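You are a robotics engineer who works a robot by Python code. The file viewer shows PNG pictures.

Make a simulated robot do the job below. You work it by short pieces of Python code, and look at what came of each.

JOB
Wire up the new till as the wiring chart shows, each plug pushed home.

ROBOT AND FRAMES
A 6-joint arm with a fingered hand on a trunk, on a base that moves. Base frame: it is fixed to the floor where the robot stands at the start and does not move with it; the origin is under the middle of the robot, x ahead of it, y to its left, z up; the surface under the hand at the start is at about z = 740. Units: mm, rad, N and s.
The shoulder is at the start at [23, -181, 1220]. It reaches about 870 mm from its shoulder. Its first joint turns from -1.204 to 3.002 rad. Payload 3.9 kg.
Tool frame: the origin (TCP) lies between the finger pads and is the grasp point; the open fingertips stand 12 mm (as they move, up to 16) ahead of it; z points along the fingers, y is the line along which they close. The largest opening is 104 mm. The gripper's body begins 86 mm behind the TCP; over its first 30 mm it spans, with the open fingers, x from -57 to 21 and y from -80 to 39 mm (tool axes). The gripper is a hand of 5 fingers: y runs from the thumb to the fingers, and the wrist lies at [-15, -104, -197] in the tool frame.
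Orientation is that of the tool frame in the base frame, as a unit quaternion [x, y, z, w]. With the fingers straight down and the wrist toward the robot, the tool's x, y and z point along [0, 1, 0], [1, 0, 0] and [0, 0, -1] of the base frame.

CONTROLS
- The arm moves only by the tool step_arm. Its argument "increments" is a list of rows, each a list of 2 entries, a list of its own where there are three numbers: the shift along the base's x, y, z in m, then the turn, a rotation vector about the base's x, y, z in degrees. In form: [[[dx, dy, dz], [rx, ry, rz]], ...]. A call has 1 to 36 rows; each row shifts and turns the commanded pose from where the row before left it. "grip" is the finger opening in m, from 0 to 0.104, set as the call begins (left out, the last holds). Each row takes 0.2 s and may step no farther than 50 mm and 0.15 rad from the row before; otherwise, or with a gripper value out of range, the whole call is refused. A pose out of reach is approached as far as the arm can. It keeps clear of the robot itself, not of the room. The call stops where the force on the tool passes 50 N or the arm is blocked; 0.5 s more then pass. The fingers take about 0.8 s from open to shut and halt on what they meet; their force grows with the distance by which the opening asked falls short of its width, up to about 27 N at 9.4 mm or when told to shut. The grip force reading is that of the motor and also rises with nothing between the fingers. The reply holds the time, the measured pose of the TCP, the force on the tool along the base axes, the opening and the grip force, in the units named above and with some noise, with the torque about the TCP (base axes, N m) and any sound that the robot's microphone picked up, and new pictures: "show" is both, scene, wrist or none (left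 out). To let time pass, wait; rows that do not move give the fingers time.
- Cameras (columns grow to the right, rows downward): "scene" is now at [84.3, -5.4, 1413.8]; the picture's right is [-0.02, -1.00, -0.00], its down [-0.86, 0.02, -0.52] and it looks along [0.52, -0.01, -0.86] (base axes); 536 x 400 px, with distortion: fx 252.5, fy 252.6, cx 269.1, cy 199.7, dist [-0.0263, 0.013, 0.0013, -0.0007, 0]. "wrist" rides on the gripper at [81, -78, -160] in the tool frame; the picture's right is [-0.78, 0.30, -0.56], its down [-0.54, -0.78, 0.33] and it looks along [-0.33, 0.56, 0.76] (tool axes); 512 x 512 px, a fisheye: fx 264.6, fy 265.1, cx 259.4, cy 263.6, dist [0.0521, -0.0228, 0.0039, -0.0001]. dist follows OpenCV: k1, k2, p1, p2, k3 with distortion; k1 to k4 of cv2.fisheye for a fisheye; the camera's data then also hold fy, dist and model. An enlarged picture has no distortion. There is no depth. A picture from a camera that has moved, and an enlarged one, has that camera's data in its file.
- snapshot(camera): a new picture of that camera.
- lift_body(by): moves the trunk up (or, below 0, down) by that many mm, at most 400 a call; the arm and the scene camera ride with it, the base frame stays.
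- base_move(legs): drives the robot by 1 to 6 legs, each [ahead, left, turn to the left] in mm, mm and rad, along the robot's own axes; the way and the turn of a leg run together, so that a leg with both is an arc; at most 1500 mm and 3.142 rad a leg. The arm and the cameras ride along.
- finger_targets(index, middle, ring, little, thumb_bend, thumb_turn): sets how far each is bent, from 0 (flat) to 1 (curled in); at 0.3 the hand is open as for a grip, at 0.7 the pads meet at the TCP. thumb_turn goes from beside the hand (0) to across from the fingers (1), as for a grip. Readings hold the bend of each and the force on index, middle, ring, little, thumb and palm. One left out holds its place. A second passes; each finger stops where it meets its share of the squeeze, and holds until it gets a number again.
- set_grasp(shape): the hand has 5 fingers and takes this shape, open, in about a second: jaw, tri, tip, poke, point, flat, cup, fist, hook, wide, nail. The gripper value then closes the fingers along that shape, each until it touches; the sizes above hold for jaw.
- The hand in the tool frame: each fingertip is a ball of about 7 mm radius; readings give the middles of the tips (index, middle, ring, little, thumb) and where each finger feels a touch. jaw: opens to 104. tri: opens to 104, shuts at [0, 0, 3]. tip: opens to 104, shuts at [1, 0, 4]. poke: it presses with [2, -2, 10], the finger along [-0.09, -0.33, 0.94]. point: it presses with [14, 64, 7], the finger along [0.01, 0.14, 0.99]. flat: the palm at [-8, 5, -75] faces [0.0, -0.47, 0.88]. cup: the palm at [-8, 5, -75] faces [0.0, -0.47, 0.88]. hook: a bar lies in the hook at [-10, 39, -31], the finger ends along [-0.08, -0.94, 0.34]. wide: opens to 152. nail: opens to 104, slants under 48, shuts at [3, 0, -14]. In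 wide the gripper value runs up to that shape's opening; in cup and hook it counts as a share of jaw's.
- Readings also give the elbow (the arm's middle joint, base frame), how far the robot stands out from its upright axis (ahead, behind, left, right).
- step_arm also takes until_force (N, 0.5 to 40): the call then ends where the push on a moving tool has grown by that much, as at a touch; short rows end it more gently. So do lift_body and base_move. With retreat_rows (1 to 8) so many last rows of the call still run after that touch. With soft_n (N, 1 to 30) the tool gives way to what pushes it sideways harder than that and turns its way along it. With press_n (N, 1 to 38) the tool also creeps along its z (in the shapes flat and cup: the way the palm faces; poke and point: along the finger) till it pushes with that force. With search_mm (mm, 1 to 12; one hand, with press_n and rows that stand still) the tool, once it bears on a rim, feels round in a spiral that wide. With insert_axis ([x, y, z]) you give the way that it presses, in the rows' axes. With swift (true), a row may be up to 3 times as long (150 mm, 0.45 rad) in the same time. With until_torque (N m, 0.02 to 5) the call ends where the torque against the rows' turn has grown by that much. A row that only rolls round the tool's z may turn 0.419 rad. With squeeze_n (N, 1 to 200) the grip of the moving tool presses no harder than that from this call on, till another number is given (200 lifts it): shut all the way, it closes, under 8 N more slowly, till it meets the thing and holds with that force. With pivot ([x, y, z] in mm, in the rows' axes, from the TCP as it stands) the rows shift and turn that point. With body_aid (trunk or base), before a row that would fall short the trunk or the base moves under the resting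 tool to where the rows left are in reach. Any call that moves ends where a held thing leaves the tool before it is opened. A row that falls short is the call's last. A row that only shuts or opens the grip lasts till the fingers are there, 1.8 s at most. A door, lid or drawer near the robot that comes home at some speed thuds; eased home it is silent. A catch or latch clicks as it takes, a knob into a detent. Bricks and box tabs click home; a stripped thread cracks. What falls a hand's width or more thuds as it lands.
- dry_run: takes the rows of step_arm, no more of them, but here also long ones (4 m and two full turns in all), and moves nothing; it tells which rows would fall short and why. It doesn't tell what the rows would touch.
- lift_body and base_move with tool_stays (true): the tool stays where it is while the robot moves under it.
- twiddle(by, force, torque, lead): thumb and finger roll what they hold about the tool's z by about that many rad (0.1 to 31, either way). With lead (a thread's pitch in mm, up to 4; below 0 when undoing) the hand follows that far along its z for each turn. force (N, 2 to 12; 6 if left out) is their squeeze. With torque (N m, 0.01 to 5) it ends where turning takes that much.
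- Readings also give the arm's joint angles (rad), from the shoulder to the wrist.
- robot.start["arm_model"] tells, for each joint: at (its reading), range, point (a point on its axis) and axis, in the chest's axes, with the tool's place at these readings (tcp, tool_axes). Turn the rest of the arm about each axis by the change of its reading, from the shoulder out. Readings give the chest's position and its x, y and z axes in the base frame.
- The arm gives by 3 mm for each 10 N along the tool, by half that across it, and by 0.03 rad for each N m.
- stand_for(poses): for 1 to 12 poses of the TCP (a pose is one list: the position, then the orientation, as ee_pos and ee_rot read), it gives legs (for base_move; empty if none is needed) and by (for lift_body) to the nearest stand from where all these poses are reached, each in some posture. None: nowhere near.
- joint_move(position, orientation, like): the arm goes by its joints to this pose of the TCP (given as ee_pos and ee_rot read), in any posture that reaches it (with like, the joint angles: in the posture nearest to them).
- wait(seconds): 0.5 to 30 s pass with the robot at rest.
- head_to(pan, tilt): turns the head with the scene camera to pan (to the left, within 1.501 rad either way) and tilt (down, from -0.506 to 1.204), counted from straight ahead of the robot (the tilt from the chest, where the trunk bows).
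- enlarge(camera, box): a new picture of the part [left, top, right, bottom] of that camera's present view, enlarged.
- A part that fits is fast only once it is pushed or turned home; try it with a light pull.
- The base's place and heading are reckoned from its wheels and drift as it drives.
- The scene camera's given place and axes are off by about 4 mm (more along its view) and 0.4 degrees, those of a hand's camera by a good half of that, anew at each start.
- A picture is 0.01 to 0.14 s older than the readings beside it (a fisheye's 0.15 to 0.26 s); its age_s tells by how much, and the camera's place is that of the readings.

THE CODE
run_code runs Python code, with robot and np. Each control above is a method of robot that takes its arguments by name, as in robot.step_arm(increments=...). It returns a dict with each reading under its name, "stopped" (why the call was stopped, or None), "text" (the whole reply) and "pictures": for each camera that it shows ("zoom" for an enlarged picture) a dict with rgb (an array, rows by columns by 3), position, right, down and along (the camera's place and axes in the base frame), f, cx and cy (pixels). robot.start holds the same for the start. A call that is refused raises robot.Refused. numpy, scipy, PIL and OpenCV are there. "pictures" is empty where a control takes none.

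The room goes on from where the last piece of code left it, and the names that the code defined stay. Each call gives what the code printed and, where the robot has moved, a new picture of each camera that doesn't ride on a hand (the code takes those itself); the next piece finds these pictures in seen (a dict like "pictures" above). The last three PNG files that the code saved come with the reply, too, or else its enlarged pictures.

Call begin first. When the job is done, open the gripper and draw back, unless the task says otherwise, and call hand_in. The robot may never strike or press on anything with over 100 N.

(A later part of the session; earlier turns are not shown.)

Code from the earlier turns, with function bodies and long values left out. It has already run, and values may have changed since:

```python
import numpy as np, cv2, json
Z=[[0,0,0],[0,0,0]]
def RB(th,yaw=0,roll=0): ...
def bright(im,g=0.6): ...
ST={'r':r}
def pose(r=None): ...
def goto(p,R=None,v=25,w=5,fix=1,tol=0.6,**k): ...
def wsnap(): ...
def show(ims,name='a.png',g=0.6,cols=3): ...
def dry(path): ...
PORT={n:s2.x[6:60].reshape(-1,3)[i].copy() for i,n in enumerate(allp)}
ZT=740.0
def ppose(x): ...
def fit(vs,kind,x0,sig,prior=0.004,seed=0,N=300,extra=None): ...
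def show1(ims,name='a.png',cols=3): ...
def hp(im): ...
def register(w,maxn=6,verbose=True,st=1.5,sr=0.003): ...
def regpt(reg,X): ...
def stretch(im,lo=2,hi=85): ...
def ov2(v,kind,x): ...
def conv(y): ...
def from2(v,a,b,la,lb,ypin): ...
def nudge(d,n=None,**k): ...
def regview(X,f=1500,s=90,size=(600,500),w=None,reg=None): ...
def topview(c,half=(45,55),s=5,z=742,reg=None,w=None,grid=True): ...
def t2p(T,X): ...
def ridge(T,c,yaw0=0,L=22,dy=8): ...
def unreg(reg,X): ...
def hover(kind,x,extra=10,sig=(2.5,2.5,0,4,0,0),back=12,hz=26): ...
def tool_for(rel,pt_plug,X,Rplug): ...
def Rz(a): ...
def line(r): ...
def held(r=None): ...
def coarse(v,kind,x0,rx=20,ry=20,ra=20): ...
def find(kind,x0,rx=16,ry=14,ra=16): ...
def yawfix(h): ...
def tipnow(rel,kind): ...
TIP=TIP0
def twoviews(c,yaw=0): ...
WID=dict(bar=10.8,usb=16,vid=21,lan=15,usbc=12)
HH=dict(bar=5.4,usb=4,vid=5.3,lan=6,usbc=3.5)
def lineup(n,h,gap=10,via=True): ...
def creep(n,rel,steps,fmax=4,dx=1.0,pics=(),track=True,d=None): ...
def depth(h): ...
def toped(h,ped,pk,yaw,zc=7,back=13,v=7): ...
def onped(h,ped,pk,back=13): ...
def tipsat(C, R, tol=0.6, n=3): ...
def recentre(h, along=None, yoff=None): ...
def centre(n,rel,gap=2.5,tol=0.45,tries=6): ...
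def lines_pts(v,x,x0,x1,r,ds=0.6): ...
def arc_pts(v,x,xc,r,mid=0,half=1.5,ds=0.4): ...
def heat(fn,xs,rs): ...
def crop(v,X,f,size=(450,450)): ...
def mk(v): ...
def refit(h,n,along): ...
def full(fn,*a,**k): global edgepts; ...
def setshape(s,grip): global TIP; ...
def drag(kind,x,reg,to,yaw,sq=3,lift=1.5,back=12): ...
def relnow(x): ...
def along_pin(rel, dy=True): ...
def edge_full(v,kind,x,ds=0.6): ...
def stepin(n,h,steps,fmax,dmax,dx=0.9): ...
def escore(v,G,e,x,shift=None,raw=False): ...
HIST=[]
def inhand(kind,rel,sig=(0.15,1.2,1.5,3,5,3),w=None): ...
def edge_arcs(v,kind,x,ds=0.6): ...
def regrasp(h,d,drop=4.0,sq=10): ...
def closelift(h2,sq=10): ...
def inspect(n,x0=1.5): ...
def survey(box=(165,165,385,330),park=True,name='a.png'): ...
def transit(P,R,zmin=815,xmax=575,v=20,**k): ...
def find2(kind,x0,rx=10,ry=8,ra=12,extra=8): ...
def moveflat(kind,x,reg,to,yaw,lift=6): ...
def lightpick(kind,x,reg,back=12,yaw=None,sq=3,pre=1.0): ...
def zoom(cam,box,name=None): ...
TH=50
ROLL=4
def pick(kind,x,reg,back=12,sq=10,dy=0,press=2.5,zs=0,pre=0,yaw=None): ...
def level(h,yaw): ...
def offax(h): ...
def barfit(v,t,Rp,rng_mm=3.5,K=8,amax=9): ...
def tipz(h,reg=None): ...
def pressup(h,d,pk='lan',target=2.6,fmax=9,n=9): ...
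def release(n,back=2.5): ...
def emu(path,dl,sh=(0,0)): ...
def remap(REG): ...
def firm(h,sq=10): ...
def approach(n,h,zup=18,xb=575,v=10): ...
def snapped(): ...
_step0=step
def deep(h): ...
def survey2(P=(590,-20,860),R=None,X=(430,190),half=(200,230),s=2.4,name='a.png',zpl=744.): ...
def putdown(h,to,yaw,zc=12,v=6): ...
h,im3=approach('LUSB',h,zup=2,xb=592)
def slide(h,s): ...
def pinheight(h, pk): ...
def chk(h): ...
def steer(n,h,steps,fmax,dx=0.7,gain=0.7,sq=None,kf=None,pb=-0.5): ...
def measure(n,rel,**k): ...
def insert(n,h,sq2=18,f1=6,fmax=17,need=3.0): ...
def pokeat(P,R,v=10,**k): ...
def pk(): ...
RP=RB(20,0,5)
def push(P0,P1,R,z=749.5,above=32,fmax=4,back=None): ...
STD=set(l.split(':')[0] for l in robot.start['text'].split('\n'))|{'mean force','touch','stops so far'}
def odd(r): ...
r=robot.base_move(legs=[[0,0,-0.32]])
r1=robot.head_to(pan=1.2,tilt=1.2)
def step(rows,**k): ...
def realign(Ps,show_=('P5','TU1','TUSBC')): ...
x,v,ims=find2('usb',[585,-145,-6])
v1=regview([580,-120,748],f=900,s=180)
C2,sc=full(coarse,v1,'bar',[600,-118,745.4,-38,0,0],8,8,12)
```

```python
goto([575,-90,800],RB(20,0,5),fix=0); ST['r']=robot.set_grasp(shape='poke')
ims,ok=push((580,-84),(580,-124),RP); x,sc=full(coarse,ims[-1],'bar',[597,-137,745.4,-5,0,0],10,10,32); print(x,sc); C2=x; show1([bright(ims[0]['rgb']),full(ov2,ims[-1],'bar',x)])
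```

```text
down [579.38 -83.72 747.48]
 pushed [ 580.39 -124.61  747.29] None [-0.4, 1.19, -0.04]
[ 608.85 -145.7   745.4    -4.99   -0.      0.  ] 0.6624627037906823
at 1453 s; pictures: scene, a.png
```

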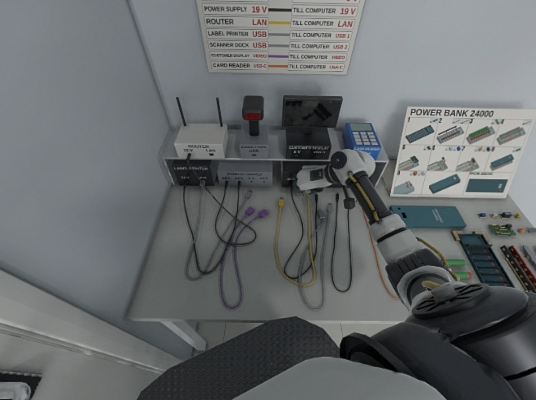

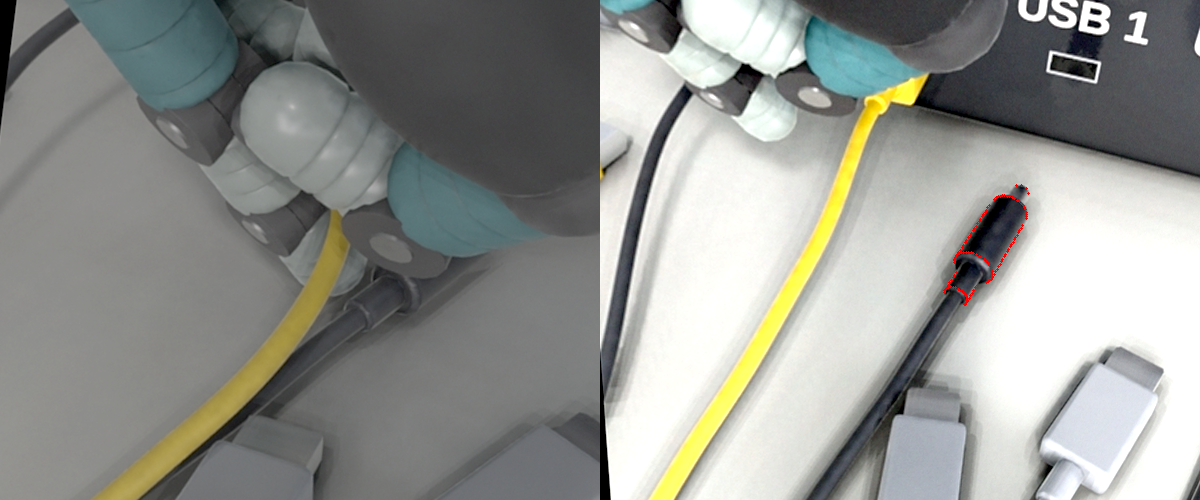

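```python
goto([575,-60,810],RB(35,0,0),fix=0); setshape('tip',28)
for nm,P,yaws in(('pu2',[531,38,750],(-45,-35,-25)),('pu1',[539,82,750],(-33,-20,-10)),('gA2',[604,96,750],(-21,-10)),('dst',[590,10,752],(-30,-20)),('dst2',[548,4,752],(-40,-25))):
    for th in(50,35):
        print(nm,th,[(y,'every' in dry([([P[0],P[1],790],RB(th,y,4)),(P,RB(th,y,4))])[:10]) for y in yaws])
```

```text
pu2 50 [(-45, False), (-35, False), (-25, False)]
pu2 35 [(-45, False), (-35, False), (-25, True)]
pu1 50 [(-33, False), (-20, False), (-10, False)]
pu1 35 [(-33, False), (-20, False), (-10, True)]
gA2 50 [(-21, True), (-10, True)]
gA2 35 [(-21, True), (-10, True)]
dst 50 [(-30, True), (-20, True)]
dst 35 [(-30, True), (-20, True)]
dst2 50 [(-40, False), (-25, True)]
dst2 35 [(-40, True), (-25, True)]
at 1458 s; pictures: scene
```

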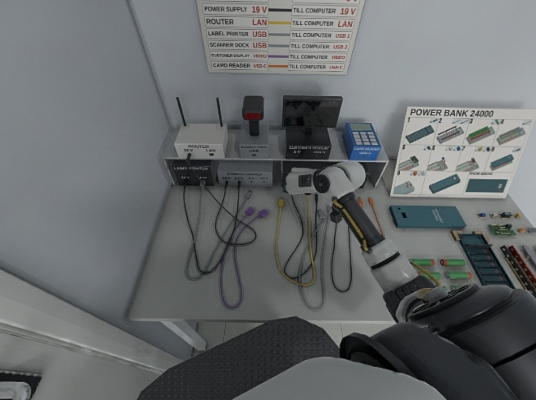

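```python
x,v,ims=find2('lan',[588,-20,-2]); show1(ims)
rel=pick('lan',x,v['reg'],back=13,sq=8,pre=0.7); nudge([0,0,32],n=6); assert held(); h=inhand('lan',along_pin(rel)); depth(h)
YE=putdown(h,(590,-82),2,zc=30)
goto([575,-70,800],RB(30,-5),fix=0); ST['r']=robot.wait(seconds=0.5); v1=regview([575,-82,748],f=1000,s=160); YE,sc=coarse(v1,'lan',YE,6,6,12); print(YE,sc); ims.append(ov2(v1,'lan',YE))
goto([560,30,800],RB(28,-15),fix=0); ST['r']=robot.wait(seconds=0.5); v1=regview([540,55,748],f=1000,s=160); PU2,s2=coarse(v1,'vid',[542,29,745.3,-45,0,0],8,8,12); PU1,s1=coarse(v1,'vid',[552,75,745.3,-33,0,0],8,8,12); print(PU2,s2,PU1,s1); show1(ims+[ov2(v1,'vid',PU2),ov2(v1,'vid',PU1)],cols=2)
```

```text
find [582.14 -21.24 746.    -7.01  -0.     0.  ] 0.66 [ 0.97  0.2  -0.29]
 find2 [581.95 -21.31 746.19  -7.09   0.     0.  ] 0.63
 down z 751.8 F [0.11, 0.39, 2.64] shut z 751.1 10.0 [3.2, 0.1, 0.0, 0.0, 4.6, 0.0] [-0.07, -0.4, 2.2] 
 tips at -11.7 along, off axis [-0.17 -0.42  3.88] ypr [-9.77 -1.49  3.07] sc 0.49 d 26.3
 put down, held on the way: True
[585.04 -87.02 746.   -21.39  -0.    -0.  ] 0.5681283070935144
[534.25  30.55 745.3  -51.18  -0.     0.  ] 0.5372801762257057 [545.28  78.41 745.3  -34.05   0.     0.  ] 0.5047745068214005
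at 1484 s; pictures: scene, a.png
```

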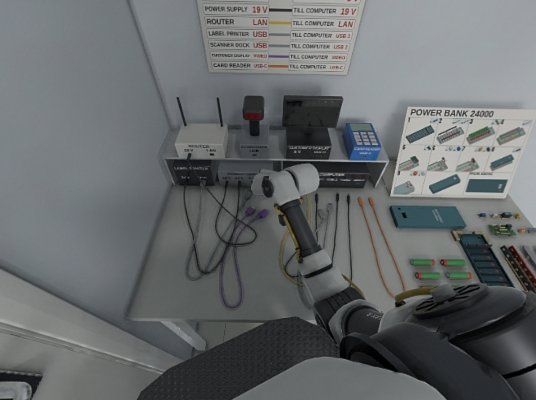

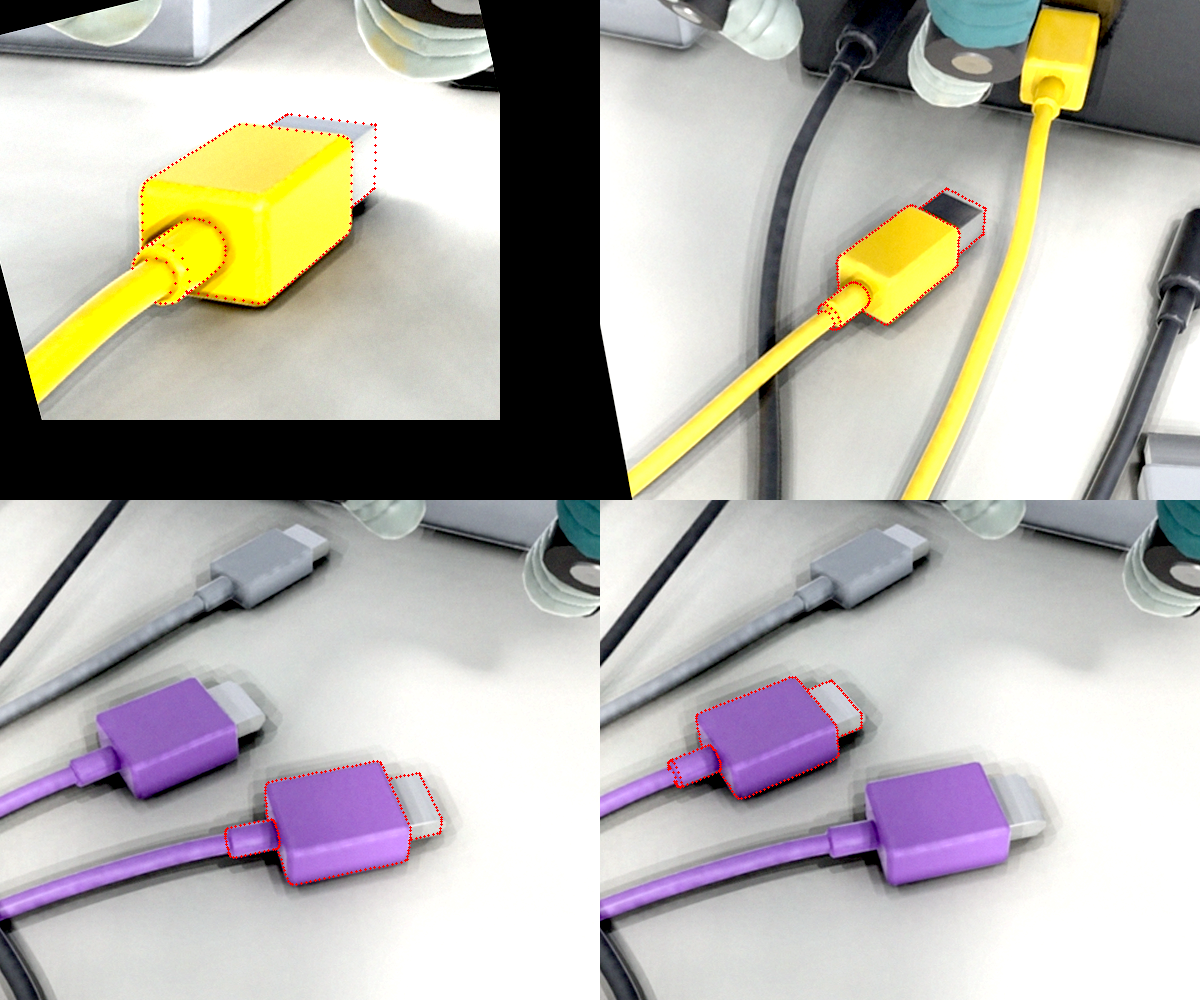

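```python
for nm,P,yaws in(('pu2',[525,40,751],(-51,-42,-34)),('pu1',[533,85,751],(-34,-26,-18))):
    for th in(28,20,12):
        print(nm,th,[(y,dry([([P[0],P[1],790],RB(th,y,4)),(P,RB(th,y,4))])[:75].replace('would fall short','NO').replace('\n',' ').replace('fingertips at the last pose, as now bent (base frame)','')) for y in yaws])
```

```text
pu2 28 [(-51, "NO: row 1, 2 (row 1: the arm would meet the robot's body; sho"), (-42, "NO: row 1, 2 (row 1: the arm would meet the robot's body; sho"), (-34, 'every row is in reach ')]
pu2 20 [(-51, "NO: row 1, 2 (row 1: the arm would meet the robot's body; sho"), (-42, 'every row is in reach '), (-34, 'every row is in reach ')]
pu2 12 [(-51, 'every row is in reach '), (-42, 'every row is in reach '), (-34, 'every row is in reach ')]
pu1 28 [(-34, "NO: row 1, 2 (row 1: the arm would meet the robot's body; sho"), (-26, "NO: row 2 (row 2: the arm would meet the robot's body; short "), (-18, 'every row is in reach ')]
pu1 20 [(-34, 'every row is in reach '), (-26, 'every row is in reach '), (-18, 'every row is in reach ')]
pu1 12 [(-34, 'every row is in reach '), (-26, 'every row is in reach '), (-18, 'every row is in reach ')]
at 1484 s; pictures: scene
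```

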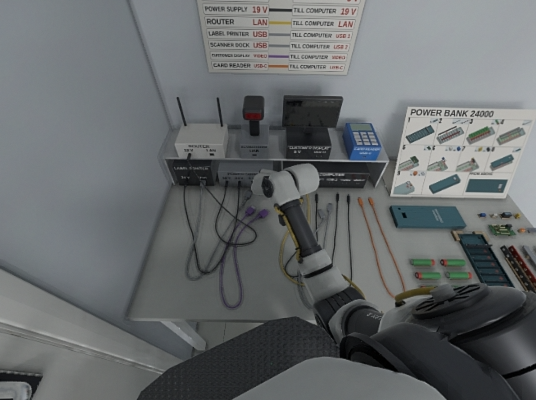

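```python
def shiftflat(kind,x,th,hy,vias,to,yaw,lift=24,sq=8):
    global TH
    t,Rp=ppose(x); C=t+Rp@[-13,0,0]; R=RB(th,hy,ROLL)
    goto([pose()[0][0],pose()[0][1],max(pose()[0][2],790)],None,fix=0); goto(C+[0,0,30]-R@TIP,R,fix=0,grip=(WID[kind]+10)/1000); ST['r']=robot.wait(seconds=0.5)
    v=regview(C,f=1500,s=100,size=(500,420)); x,sc=fit([v],kind,x,[2,2,0,4,0,0]); print(' at',x,round(sc,2))
    old=TH; TH=th
    try: rel=pick(kind,x,v['reg'],back=13,sq=sq,pre=0.7,yaw=hy)
    finally: TH=old
    nudge([0,0,lift],n=5); assert held(),'not held'; p0,R0=pose(); R=Rz(yaw-x[3])@R0; P=np.r_[to[:2],0]-R@rel[0]; P[2]=p0[2]
    for V in vias: goto([V[0],V[1],p0[2]],R,v=12,w=4,fix=0)
    goto(P,R,v=10,w=4,fix=0); print(' moved, held',held()); nudge([0,0,-lift+4])
    r=step([[[0,0,-0.001],[0,0,0]]]*8,until_force=2); r=step([Z]*3,grip=(WID[kind]+9)/1000); r=nudge([0,0,30]); ST['r']=robot.wait(seconds=0.5)
    x=np.array([to[0],to[1],ZT+HH[kind],yaw,0,0]); v2=regview(x[:3]-[13,0,0],f=1100,s=150,size=(500,420)); x,sc=coarse(v2,kind,x,8,8,20); print(' now',x,round(sc,2)); return x,[ov2(v2,kind,x)]
PU2,ims=shiftflat('vid',PU2,18,-43,[(580,-10),(580,-75)],(598,-28),-15); show1(ims)
PU1,im2=shiftflat('vid',PU1,18,-32,[(580,40),(580,-30)],(598,12),-15); show1(ims+im2)
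```

```text
at [533.64  31.28 745.3  -51.6    0.     0.  ] 0.53
 down z 755.2 F [-0.32, 0.33, 2.08] shut z 755.0 15.2 [3.5, 0.0, 0.0, 0.0, 4.7, 0.0] [-0.23, 0.01, 1.75] 
 moved, held True
 now [598.21 -30.42 745.3  -11.7    0.    -0.  ] 0.5
 at [545.89  78.98 745.3  -33.94   0.     0.  ] 0.51
 down z 754.9 F [0.07, -0.26, 1.25] shut z 753.7 19.1 [2.7, 0.1, 0.1, 0.0, 2.8, 0.0] [-0.07, -0.22, 0.82] 
 moved, held True
 now [597.47   8.89 745.3  -16.42  -0.    -0.  ] 0.46
at 1528 s; pictures: scene, a.png
```

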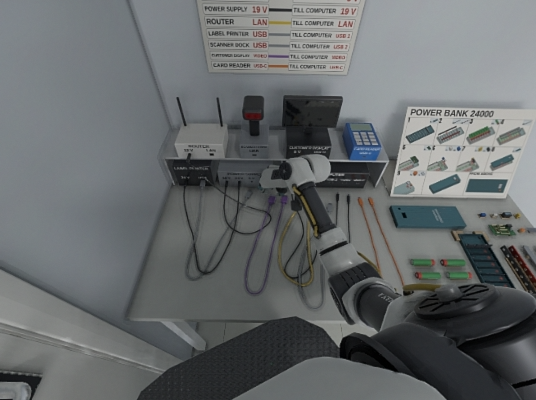

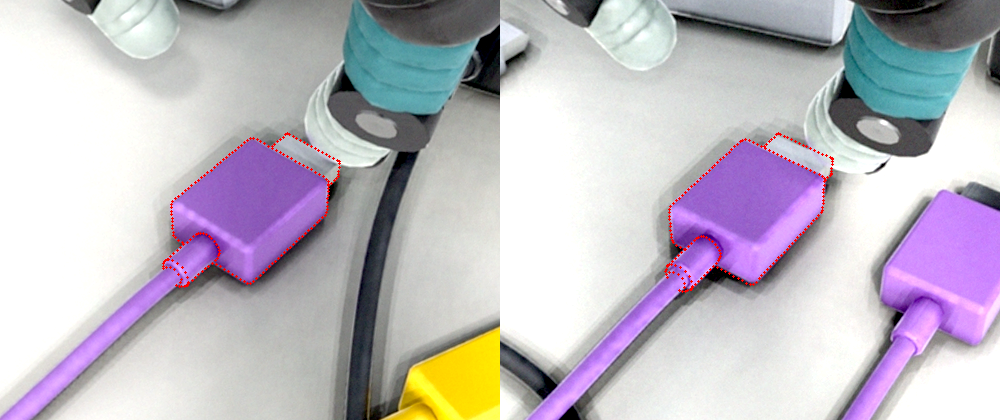

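```python
def barrel(x0,ped,pk,pyaw,hyaw=None,lift=0,target=2.6):
    x,v,ims=find2('bar',x0); show1(ims)
    h=lightpick('bar',x,v['reg'],back=12,sq=3,pre=2.0,yaw=hyaw); ims+=[h['im']]; show1(ims)
    if lift: nudge([0,0,lift])
    toped(h,ped,pk,pyaw,zc=5,v=5); assert held(),'lost on the way'
    h,ped,d,pim=onped(h,ped,pk); ims+=[pim]; show1(ims)
    assert h['sc']>0.38 and np.abs(d[:2]).max()<9
    h,im2=pressup(h,d,pk=pk,target=target); ims+=im2[-1:]; show1(ims)
    h=firm(slide(h,0.6)); assert 0.6<offax(h)<3.7
    return h,ped,ims
goto([575,-60,805],RB(28,-5),fix=0); setshape('tip',19)
GB2=np.array([571,-182,744,-11,0,0.])
h,GB2,ims=barrel([609,-146,-5],GB2,'usb',-8)
h,im3=approach('P19',h,zup=20); show1(ims+im3[-2:])
```

```text
find [ 609.59 -145.38  745.4    -5.     -0.      0.  ] 0.52 [ 0.47 -0.14  0.63]
 find2 [ 609.58 -145.56  745.37   -5.41   -0.     -0.  ] 0.55
 down z 750.9 F [-0.77, 0.19, 4.43] shut z 750.3 3.3 [5.4, 0.1, 0.1, 0.1, 4.2, 0.1] [-0.48, 0.32, 4.41] 
 tips at -11.6 along, off axis [-0.02 -0.32  4.47] ypr [-4.78  0.03  0.02] sc 0.48 d 20.9
 held True [556.7, -177.8, 764.4]
 tips at -11.1 along, off axis [-0.19  0.02  4.66] ypr [-8.21 -2.34 -0.06] sc 0.53 d 20.5
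 ped [ 562.09 -187.29  744.    -10.34    0.     -0.  ] 0.47 to go [-9.56 -3.35 -6.04]
Traceback (most recent call last):
  File "code174", line 13, in <module>
    h,GB2,ims=barrel([609,-146,-5],GB2,'usb',-8)
              ~~~~~~^^^^^^^^^^^^^^^^^^^^^^^^^^^^
  File "code174", line 7, in barrel
    assert h['sc']>0.38 and np.abs(d[:2]).max()<9
           ^^^^^^^^^^^^^^^^^^^^^^^^^^^^^^^^^^^^^^
AssertionError
at 1549 s; pictures: scene, a.png
```

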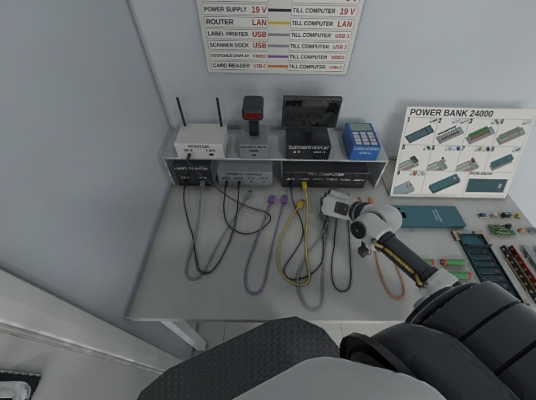

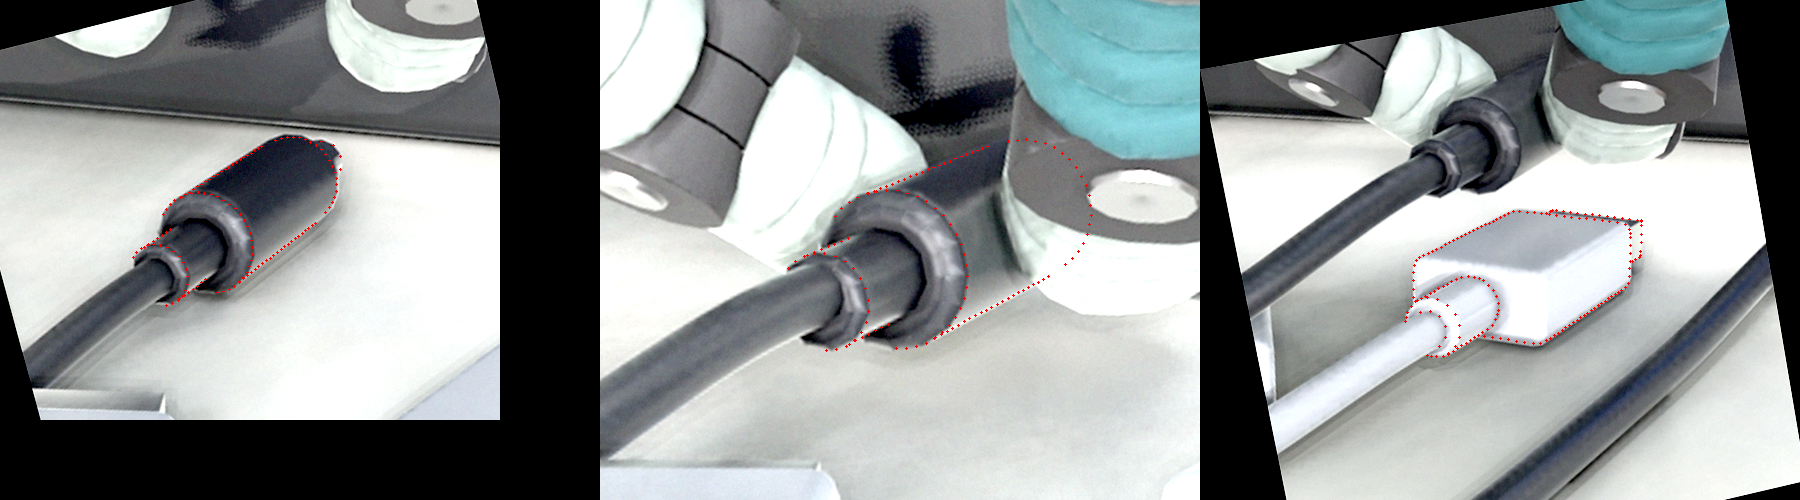

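```python
def seat_on(h,ped,pk,target=2.6,sq=10,fmax=9):
    h,ped,d,pim=onped(h,ped,pk); ims=[pim]; show1(ims)
    assert h['sc']>0.36 and np.abs(d[:2]).max()<14
    if np.abs(d[:2]).max()>5: nudge(d*[1,1,0]); h,ped,d,pim=onped(h,ped,pk)
    h,im2=pressup(h,d,pk=pk,target=target,fmax=fmax,n=11); ims+=im2[-1:]; show1(ims)
    return firm(slide(h,0.6),sq),ped,ims
def barrel(x0,ped,pk,pyaw,hyaw=None,lift=0,target=2.6):
    x,v,ims=find2('bar',x0); show1(ims)
    h=lightpick('bar',x,v['reg'],back=12,sq=3,pre=2.0,yaw=hyaw); ims+=[h['im']]; show1(ims)
    if lift: nudge([0,0,lift])
    toped(h,ped,pk,pyaw,zc=5,v=5); assert held(),'lost on the way'
    h,ped,im2=seat_on(h,ped,pk,target); show1(ims+im2); assert 0.6<offax(h)<3.7
    return h,ped,ims+im2
h=HIST[-1]; GB2=np.array([562,-187.3,744,-10.3,0,0.])
h,GB2,ims=seat_on(h,GB2,'usb'); assert 0.6<offax(h)<3.7
h,im3=approach('P19',h,zup=20); show1(ims[-1:]+im3[-2:])
```

```text
tips at -11.1 along, off axis [-0.19  0.02  4.66] ypr [-8.24 -2.35 -0.04] sc 0.53 d 20.5
 ped [ 562.24 -187.3   744.    -10.4     0.     -0.  ] 0.56 to go [-9.53 -3.33 -6.07]
 tips at -11.1 along, off axis [-0.19  0.02  4.67] ypr [-8.22 -2.3  -0.16] sc 0.53 d 20.5
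 ped [ 557.54 -188.42  744.     -6.48    0.      0.  ] 0.52 to go [-4.74 -1.74 -5.39]
  press F [0.71, -0.43, 2.05] ff 4.1,4.4 off 4.0 abs 4.4 d 20.9 ypr [-7.78  0.07 -0.13] sc 0.52
  press F [0.37, -0.56, 4.0] ff 3.7,4.2 off 2.9 abs 3.4 d 20.8 ypr [-7.73 -0.04 -0.02] sc 0.52
  press F [0.79, 0.6, 5.56] ff 4.4,4.0 off 2.7 abs 3.6 d 20.8 ypr [-7.95  0.14  0.  ] sc 0.53
  press F [0.08, 0.2, 4.81] ff 4.2,4.7 off 1.9 abs 2.5 d 20.8 ypr [-8.37 -0.05  0.02] sc 0.52
 tips at -12.5 along, off axis [0.05 0.56 3.94] ypr [-10.05  -0.73  -0.14] sc 0.51 d 21.7
  ff [5.0, 0.0, 0.0, 0.1, 5.0, 0.0]
Traceback (most recent call last):
  File "code175", line 15, in <module>
    h,GB2,ims=seat_on(h,GB2,'usb'); assert 0.6<offax(h)<3.7
                                           ^^^^^^^^^^^^^^^^
AssertionError
at 1560 s; pictures: scene, a.png
```

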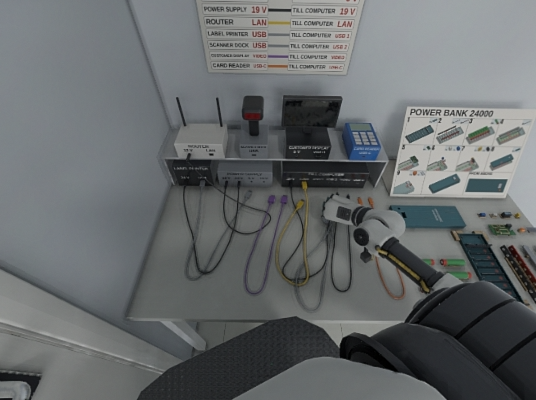

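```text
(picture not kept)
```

```python
im0=h['im']; line(ST['r']); r=step([Z]*3,grip=0,squeeze_n=4)
h,GB2,d,pim=onped(h,GB2,'usb'); h,im2=pressup(h,d,pk='usb',target=2.0,n=8); h=firm(h); show1([im0,pim]+im2[-1:]+[h['im']],cols=2)
```

```text
[542.5, -183.8, 759.4] [-0.21, 0.24, -0.32] [-0.01, -0.03, 0.03] 3.6 4.4 [5.0, 0.0, 0.0, 0.1, 5.0, 0.0] [0.9, 10.5, 3.7] [-0.5, -11.2, 2.6] [[1.2, 4.9, 4.6], None, None, None, [0.9, -6.3, 5.4]] None
 tips at -11.9 along, off axis [-0.03  0.29  3.74] ypr [-9.4  -1.12 -0.15] sc 0.52 d 22.2
 ped [ 554.58 -189.9   744.     -3.91    0.      0.  ] 0.43 to go [-3.72 -2.4  -2.02]
  press F [-0.05, 0.15, 2.51] ff 4.6,4.9 off 1.9 abs 2.3 d 20.7 ypr [-7.9  -0.   -0.11] sc 0.51
 tips at -11.2 along, off axis [0.01 0.81 3.37] ypr [-8.69 -1.91 -0.17] sc 0.53 d 20.9
  ff [5.5, 0.0, 0.0, 0.0, 5.4, 0.1]
at 1566 s; pictures: scene, a.png
```

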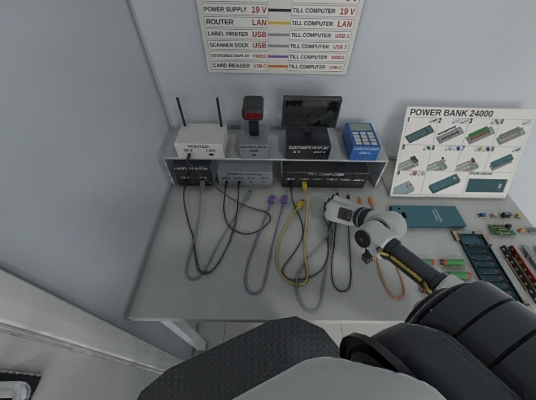

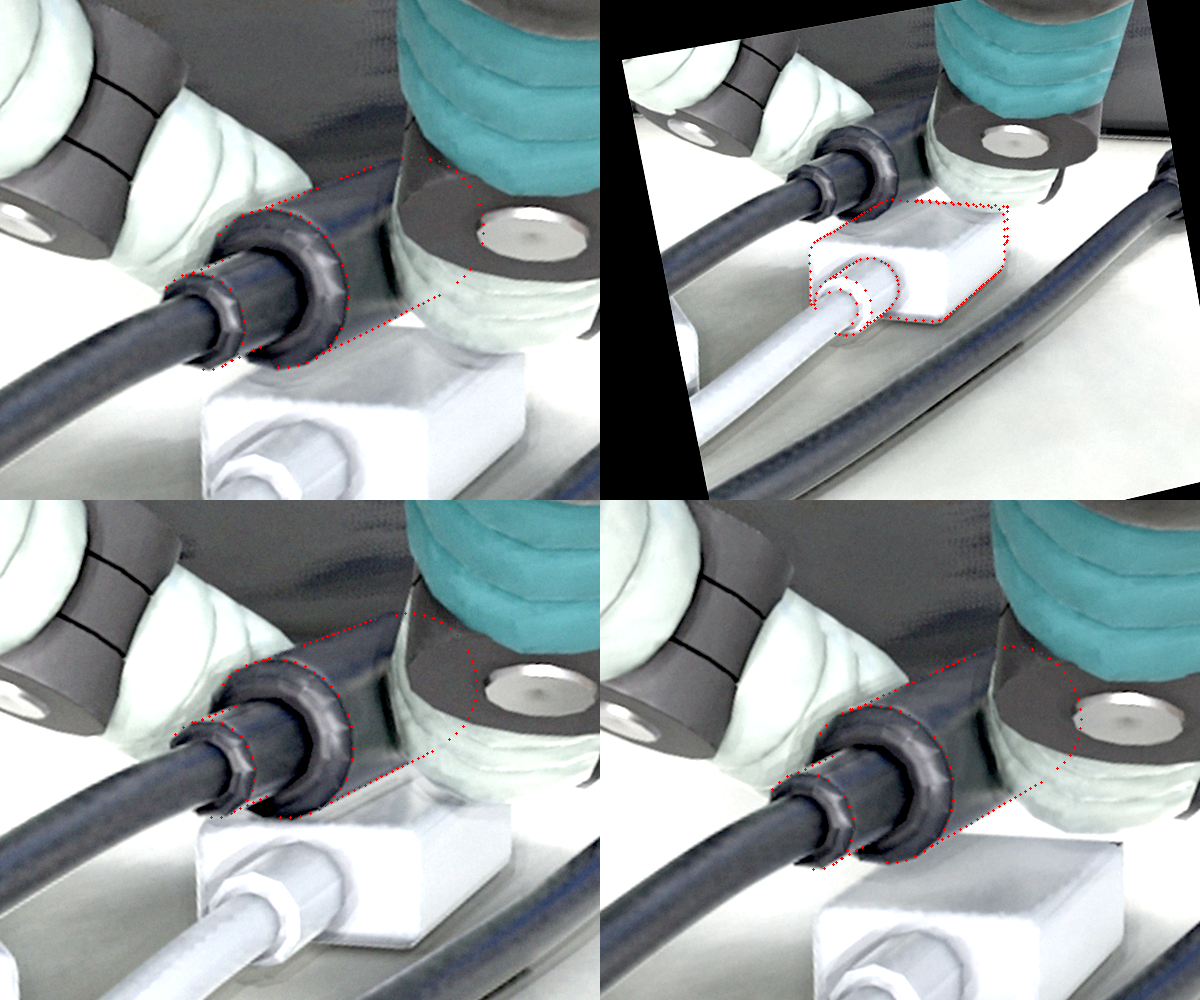

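```python
h,im3=approach('P19',h,zup=20,xb=570); w=wsnap(); register(w); show1(im3[-2:]+[bright(w['rgb'])])
```

```text
P19: err=[22.2  0.3 -2.2] ypr=[ 2.8 -2.7 -0.7] sc=0.57 deep=-19.6 tips at -11.2 along, off axis [-0.19  0.29  3.64] ypr [ 2.83 -2.74 -0.75] sc 0.57 d 19.4
[615.6, 39.6, 776.5] None [0.0, 0.03, 0.0] 3.4 4.3 [5.1, 0.0, 0.1, 0.0, 4.9, 0.0] [0.5, 8.6, 5.0] [-1.5, -10.8, 2.6] [[1.4, 4.5, 5.7], None, None, None, [-0.1, -7.1, 3.8]] None
 P19: err=[ 6.6  3.1 -1.2] ypr=[-0.1 -1.3 -1.1] sc=0.55 deep=-0.5 tips at -11.1 along, off axis [-0.09  0.34  3.98] ypr [-0.09 -1.3  -1.11] sc 0.55 d 19.4
 reg T19*:0.06 TLAN*:0.04 P12*:0.04 RLAN:0.22 RLAN*:0.23 LUSB*:0.12 R12*:0.14 [ 0.04 -0.06 -0.07] [-0.17  0.28 -0.71]
at 1578 s; pictures: scene, a.png
```

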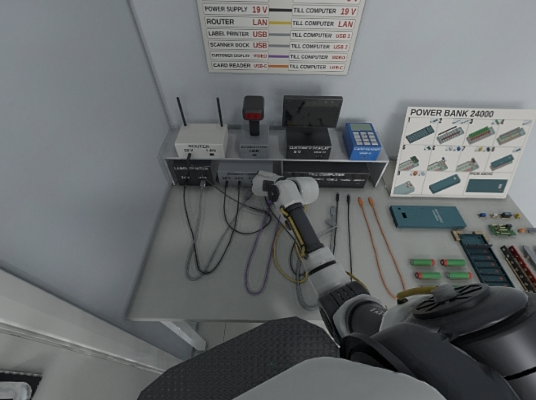

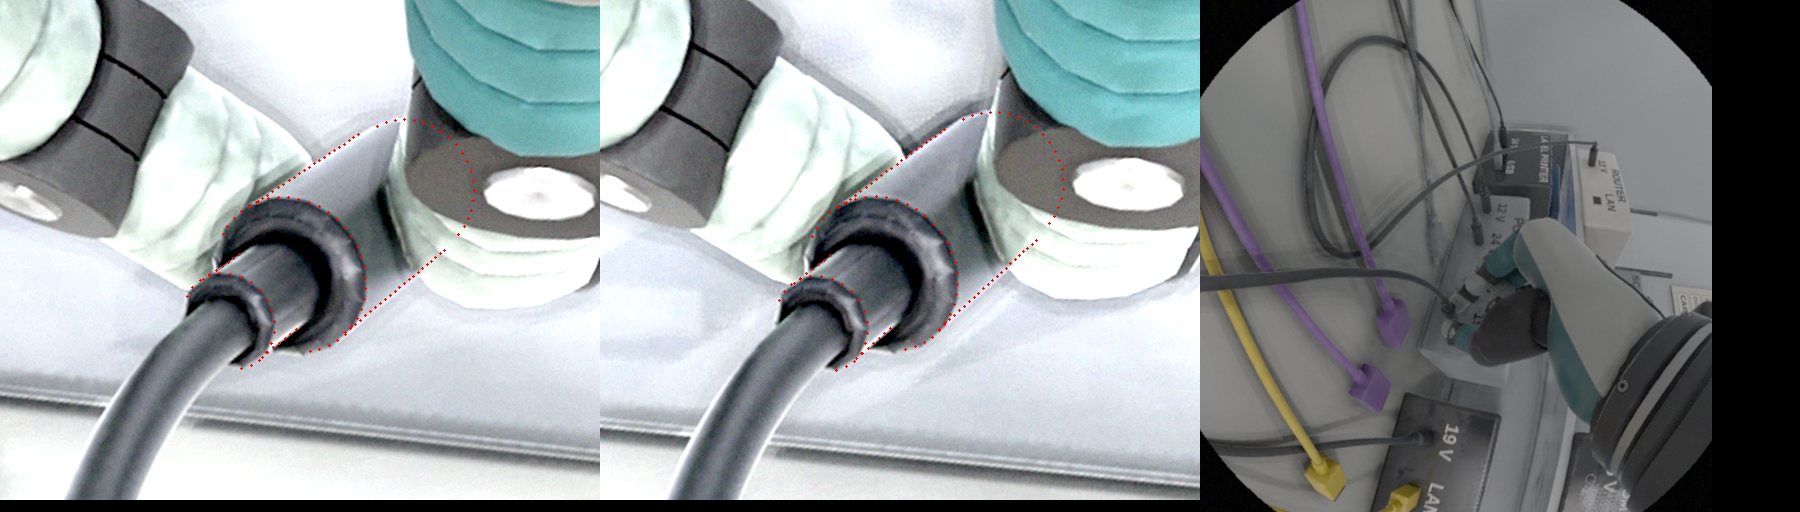

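```python
def setpb(v): 
    d=list(steer.__defaults__); d[-1]=v; steer.__defaults__=tuple(d)
setpb(0.7); h,ims,ok=insert('P19',h,sq2=16); print(ok); setpb(-0.5)
if ok: ims.append(release('P19'))
show1(ims[-3:])
```

```text
centred [1.78 0.02 0.46] 5
 P19: err=[ 1.8 -0.5 -0.5] ypr=[ 0.3 -3.  -1.1] sc=0.54 deep=-1.9
 P19: err=[1.5 0.1 0.3] ypr=[ 0.5 -3.3 -1.1] sc=0.53 deep=-1.7   F [0.05, -0.08, -0.05] [0.02, -0.02, -0.03] [4.7, 0.0, 0.0, 0.1, 4.8, 0.0] 
 P19: err=[1.6 0.  0.3] ypr=[ 0.5 -3.3 -1.1] sc=0.53 deep=-1.9   F [-0.27, -0.15, -0.17] [0.01, 0.03, -0.01] [4.8, 0.1, 0.1, 0.1, 4.8, 0.1] 
 P19: err=[ 0.6  2.4 -0.3] ypr=[ 2.1  2.6 -1.2] sc=0.23 deep=3.6   F [0.25, -0.29, -0.3] [-0.02, 0.0, 0.02] [0.0, 0.0, 0.0, 0.0, 0.1, 0.0] 
False
at 1589 s; pictures: scene, a.png
```

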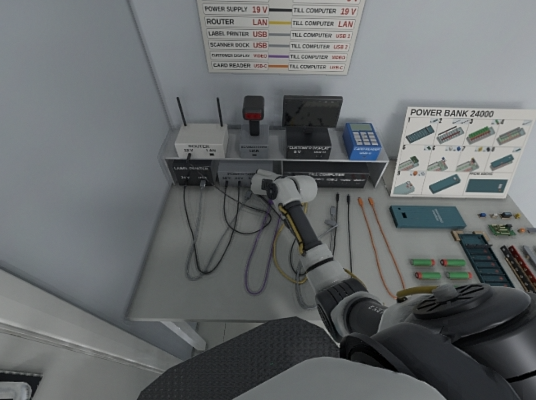

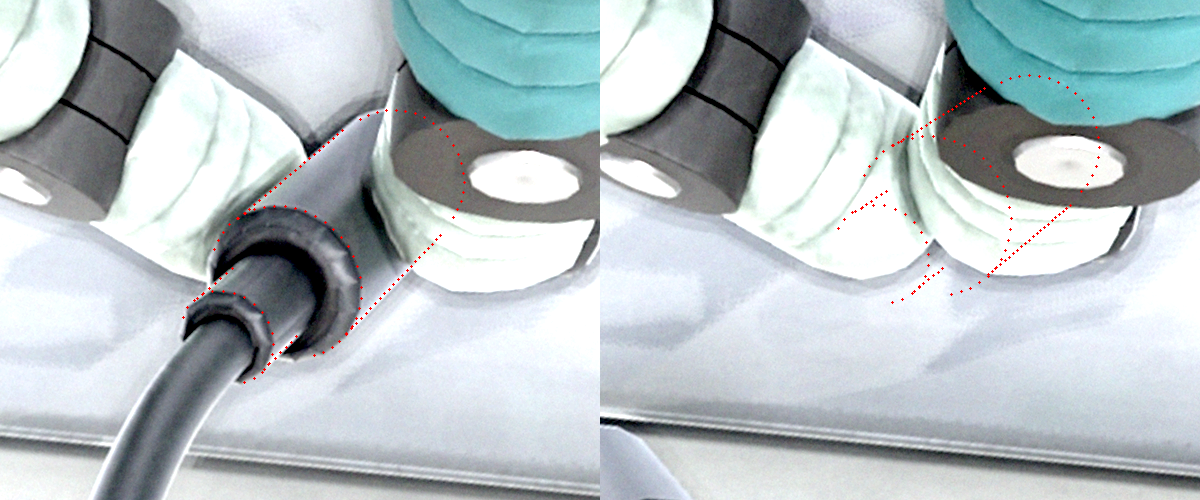

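```python
nudge([-25,0,25]); setshape('tip',19); goto([585,25,802],RB(28,5),fix=0); ST['r']=robot.wait(seconds=0.5); w=wsnap(); reg=register(w,verbose=False); T=topview((600,25),half=(65,55),s=5,z=745,reg=reg,w=w); v1=regview([605,30,748],f=900,s=180); show1([T['show'],bright(v1['rgb'])])
```

```text
at 1593 s; pictures: scene, a.png
```

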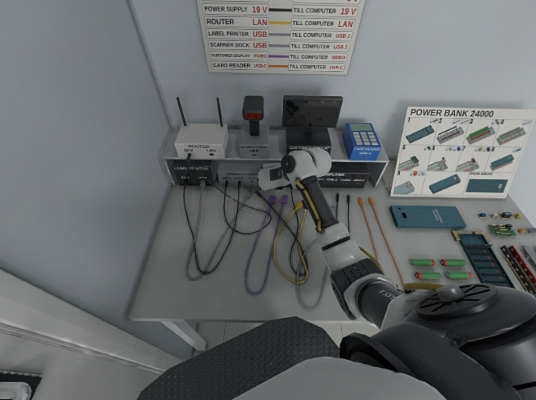

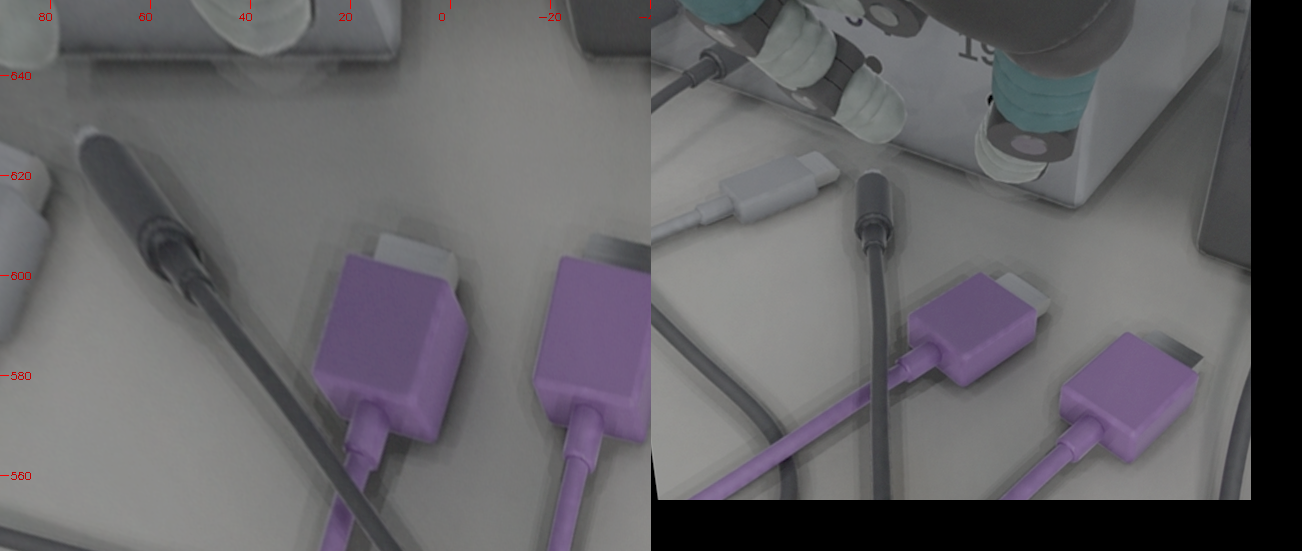

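```python
def seat_on(h,ped,pk,target=2.0,sq=10,fmax=9,hi=3.0):
    h,ped,d,pim=onped(h,ped,pk); ims=[pim]; show1(ims)
    assert h['sc']>0.36 and np.abs(d[:2]).max()<14
    if np.abs(d[:2]).max()>5: nudge(d*[1,1,0]); h,ped,d,pim=onped(h,ped,pk)
    h,im2=pressup(h,d,pk=pk,target=target,fmax=fmax,n=11); ims+=im2[-1:]; show1(ims); h=firm(slide(h,0.5),sq)
    for k in range(2):
        if offax(h)<hi: break
        step([Z]*3,grip=0,squeeze_n=4); h,ped,d,pim=onped(h,ped,pk); h,im2=pressup(h,d,pk=pk,target=target-0.7*(k+1),fmax=fmax,n=9); h=firm(h,sq)
    return h,ped,ims+[h['im']]
GA2=np.array([617.8,91.3,744,-21,0,0.])
x,v,ims=find2('bar',[621,68,35]); show1(ims)
h=lightpick('bar',x,v['reg'],back=12,sq=3,pre=2.0,yaw=x[3]-8); ims+=[h['im']]; show1(ims)
toped(h,GA2,'usb',5,zc=5,v=4); assert held(),'lost on the way'
h,GA2,im2=seat_on(h,GA2,'usb'); show1(ims+im2)
```

```text
find [622.89  67.88 745.4   31.3    0.     0.  ] 0.47 [ 0.56 -0.31  0.2 ]
 find2 [622.32  68.46 745.27  33.06   0.     0.  ] 0.41
 down z 751.2 F [-1.06, -0.29, 4.34] shut z 751.5 0.7 [5.9, 0.0, 0.0, 0.0, 5.4, 0.0] [-0.42, -0.81, 3.53] 
 tips at -8.8 along, off axis [-0.15  0.78  3.15] ypr [30.49  4.8   0.  ] sc 0.56 d 21.3
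 held True [605.1, 97.7, 764.6]
 tips at -9.3 along, off axis [-0.18  1.25  4.04] ypr [ 8.66  0.17 -0.05] sc 0.43 d 21.6
 ped [616.43  90.8  744.   -22.19  -0.    -0.  ] 0.4 to go [-0.15  1.43 -6.55]
  press F [-1.57, -1.0, 8.5] ff 4.0,5.3 off 7.3 abs 10.8 d 13.3 ypr [14.24 -2.88 -0.  ] sc 0.40
  press F [-2.58, -0.44, 9.89] ff 4.8,5.7 off 10.2 abs 10.5 d 13.3 ypr [17.12 -0.29 -0.15] sc 0.54
 tips at -9.2 along, off axis [-0.7   2.13 11.23] ypr [17.29 -0.19 -0.24] sc 0.53 d 12.2
  ff [3.2, 0.0, 0.0, 0.1, 4.6, 0.1]
 tips at -9.1 along, off axis [-0.76  2.18 11.32] ypr [17.36 -0.37 -0.23] sc 0.53 d 12.2
 ped [616.44  90.81 744.   -22.34  -0.     0.  ] 0.36 to go [-1.59  0.98 -0.01]
  press F [0.69, -0.36, 5.59] ff 2.7,4.5 off 10.2 abs 10.2 d 12.4 ypr [17.81  0.25 -0.2 ] sc 0.54
  press F [-0.4, 0.16, 6.7] ff 3.4,5.4 off 9.8 abs 9.8 d 12.4 ypr [17.41  0.31 -0.13] sc 0.53
  press F [0.49, -0.33, 7.43] ff 3.6,5.2 off 10.4 abs 10.5 d 12.5 ypr [17.94 -0.   -0.14] sc 0.54
  press F [0.12, 0.11, 8.45] ff 3.8,6.1 off 10.8 abs 11.0 d 10.6 ypr [17.45  0.22 -0.17] sc 0.54
  press F [-0.71, 0.34, 9.08] ff 3.8,6.4 off 10.8 abs 10.8 d 10.6 ypr [17.52  0.47 -0.16] sc 0.53
 tips at -8.8 along, off axis [-0.91  2.63 10.53] ypr [17.89 -0.33 -0.14] sc 0.54 d 12.0
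  ff [2.8, 0.0, 0.0, 0.0, 4.0, 0.0]
 tips at -9.3 along, off axis [-0.89  2.85 10.97] ypr [17.86  0.15 -0.16] sc 0.54 d 11.7
 ped [616.32  90.83 744.   -22.77  -0.     0.  ] 0.35 to go [-0.54  0.66 -0.02]
  press F [0.24, -0.16, 4.68] ff 2.1,5.2 off 11.6 abs 11.4 d 10.5 ypr [17.25  1.45 -0.21] sc 0.51
  press F [-0.35, -0.06, 6.16] ff 2.5,5.9 off 11.3 abs 11.0 d 10.5 ypr [17.21  1.32 -0.18] sc 0.54
  press F [-0.7, 0.37, 7.4] ff 2.9,6.4 off 10.9 abs 10.8 d 10.5 ypr [17.07  0.84 -0.24] sc 0.54
  press F [-0.43, -0.15, 7.66] ff 2.8,6.5 off 10.9 abs 10.7 d 10.5 ypr [17.07  1.05 -0.24] sc 0.54
  press F [-0.68, -0.53, 8.73] ff 3.3,7.2 off 10.4 abs 10.6 d 11.8 ypr [18.51 -0.29 -0.27] sc 0.50
  press F [-1.06, 0.15, 9.69] ff 4.2,7.2 off 10.4 abs 10.3 d 11.8 ypr [17.31  0.82 -0.14] sc 0.55
 tips at -9.5 along, off axis [-1.25  3.69 10.62] ypr [18.48 -0.09 -0.03] sc 0.52 d 9.2
  ff [3.9, 0.0, 0.0, 0.0, 5.2, 0.0]
at 1638 s; pictures: scene, a.png
```

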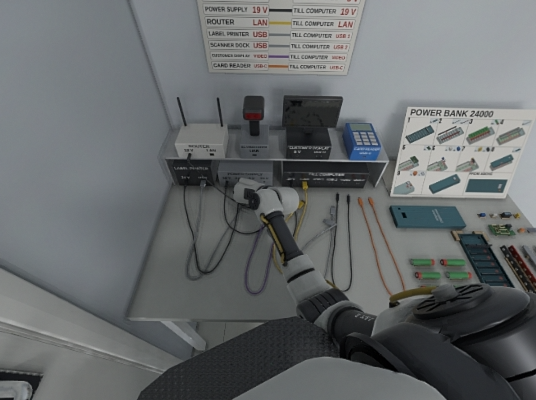

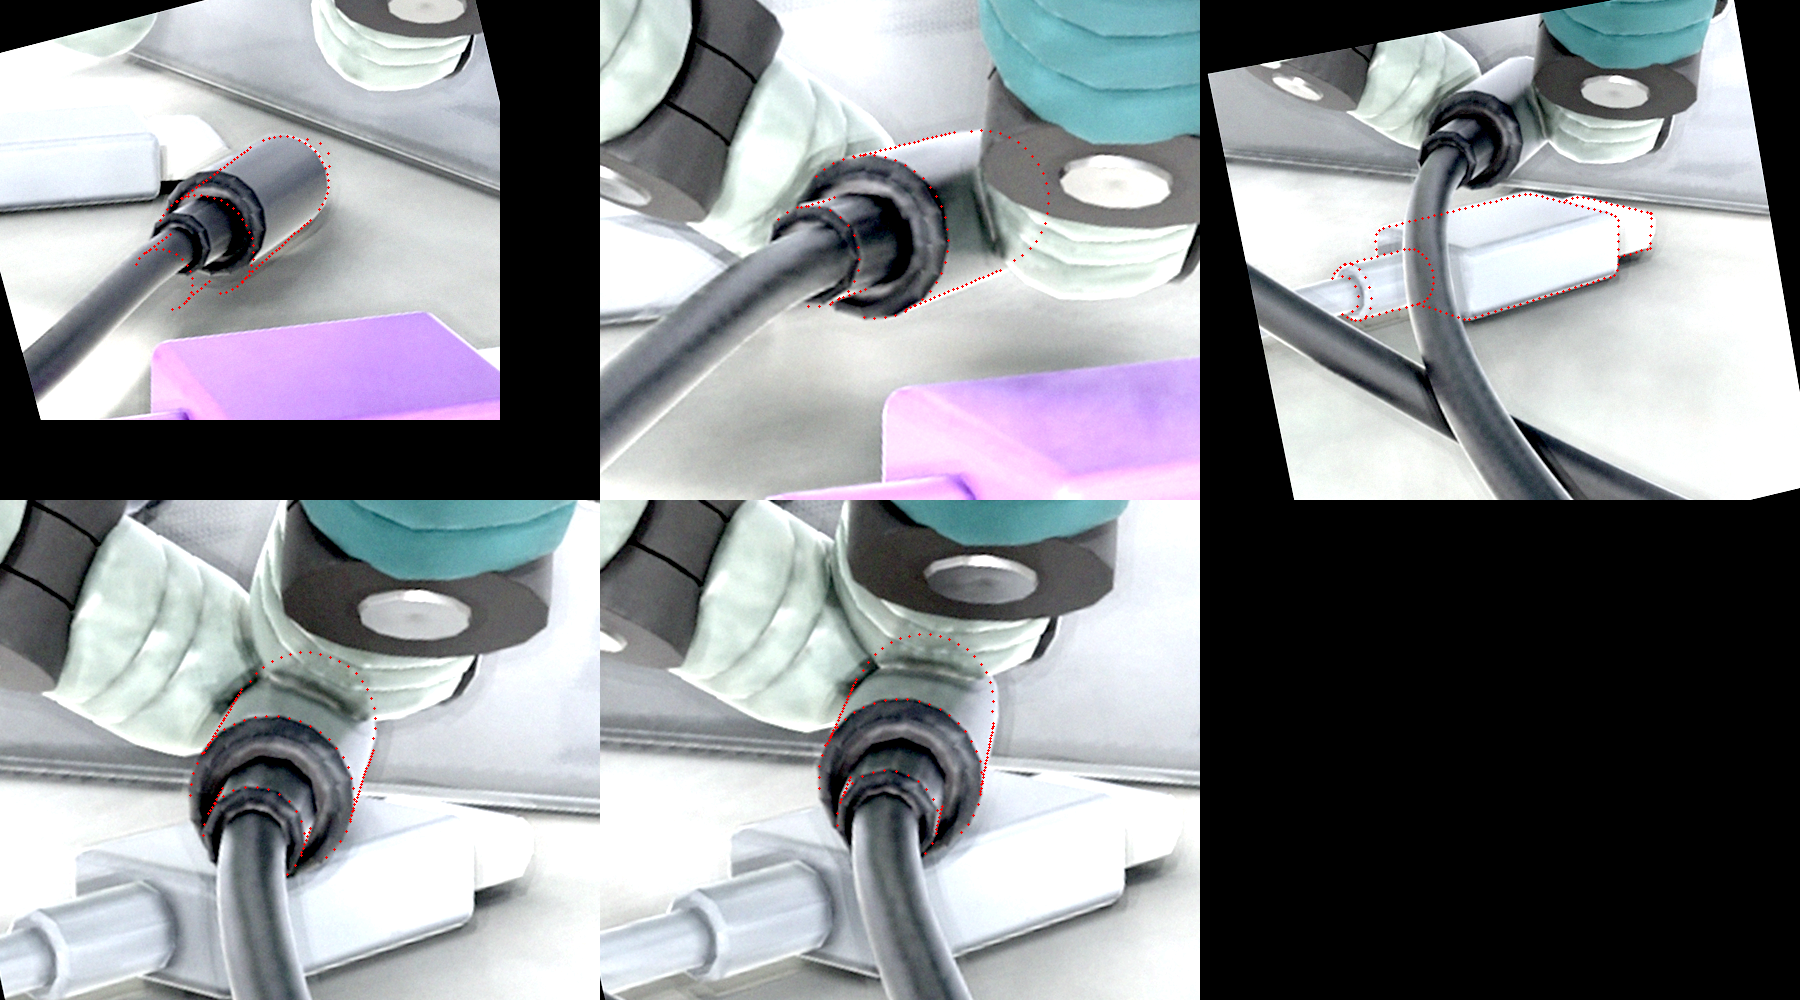

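```python
nudge([0,0,4]); r=step([Z]*4,grip=0.015); ST['r']=robot.wait(seconds=0.5); w=wsnap(); reg=register(w,verbose=False); x0=np.r_[regpt(h['reg'] if 'reg' in h else reg,h['t'])[:2],ZT+8+5.4,18,0,0]
v1=regview(x0[:3]-[13,0,0],f=1900,s=80,w=w,reg=reg); x,sc=full(fit,[v1],'bar',x0,[2,2,0,6,2,0]); print(x,sc); show1([full(ov2,v1,'bar',x),bright(w['rgb'])])
```

```text
[615.1   97.05 753.4   21.79  -0.37  -0.  ] 0.3287692311080012
at 1641 s; pictures: scene, a.png
```

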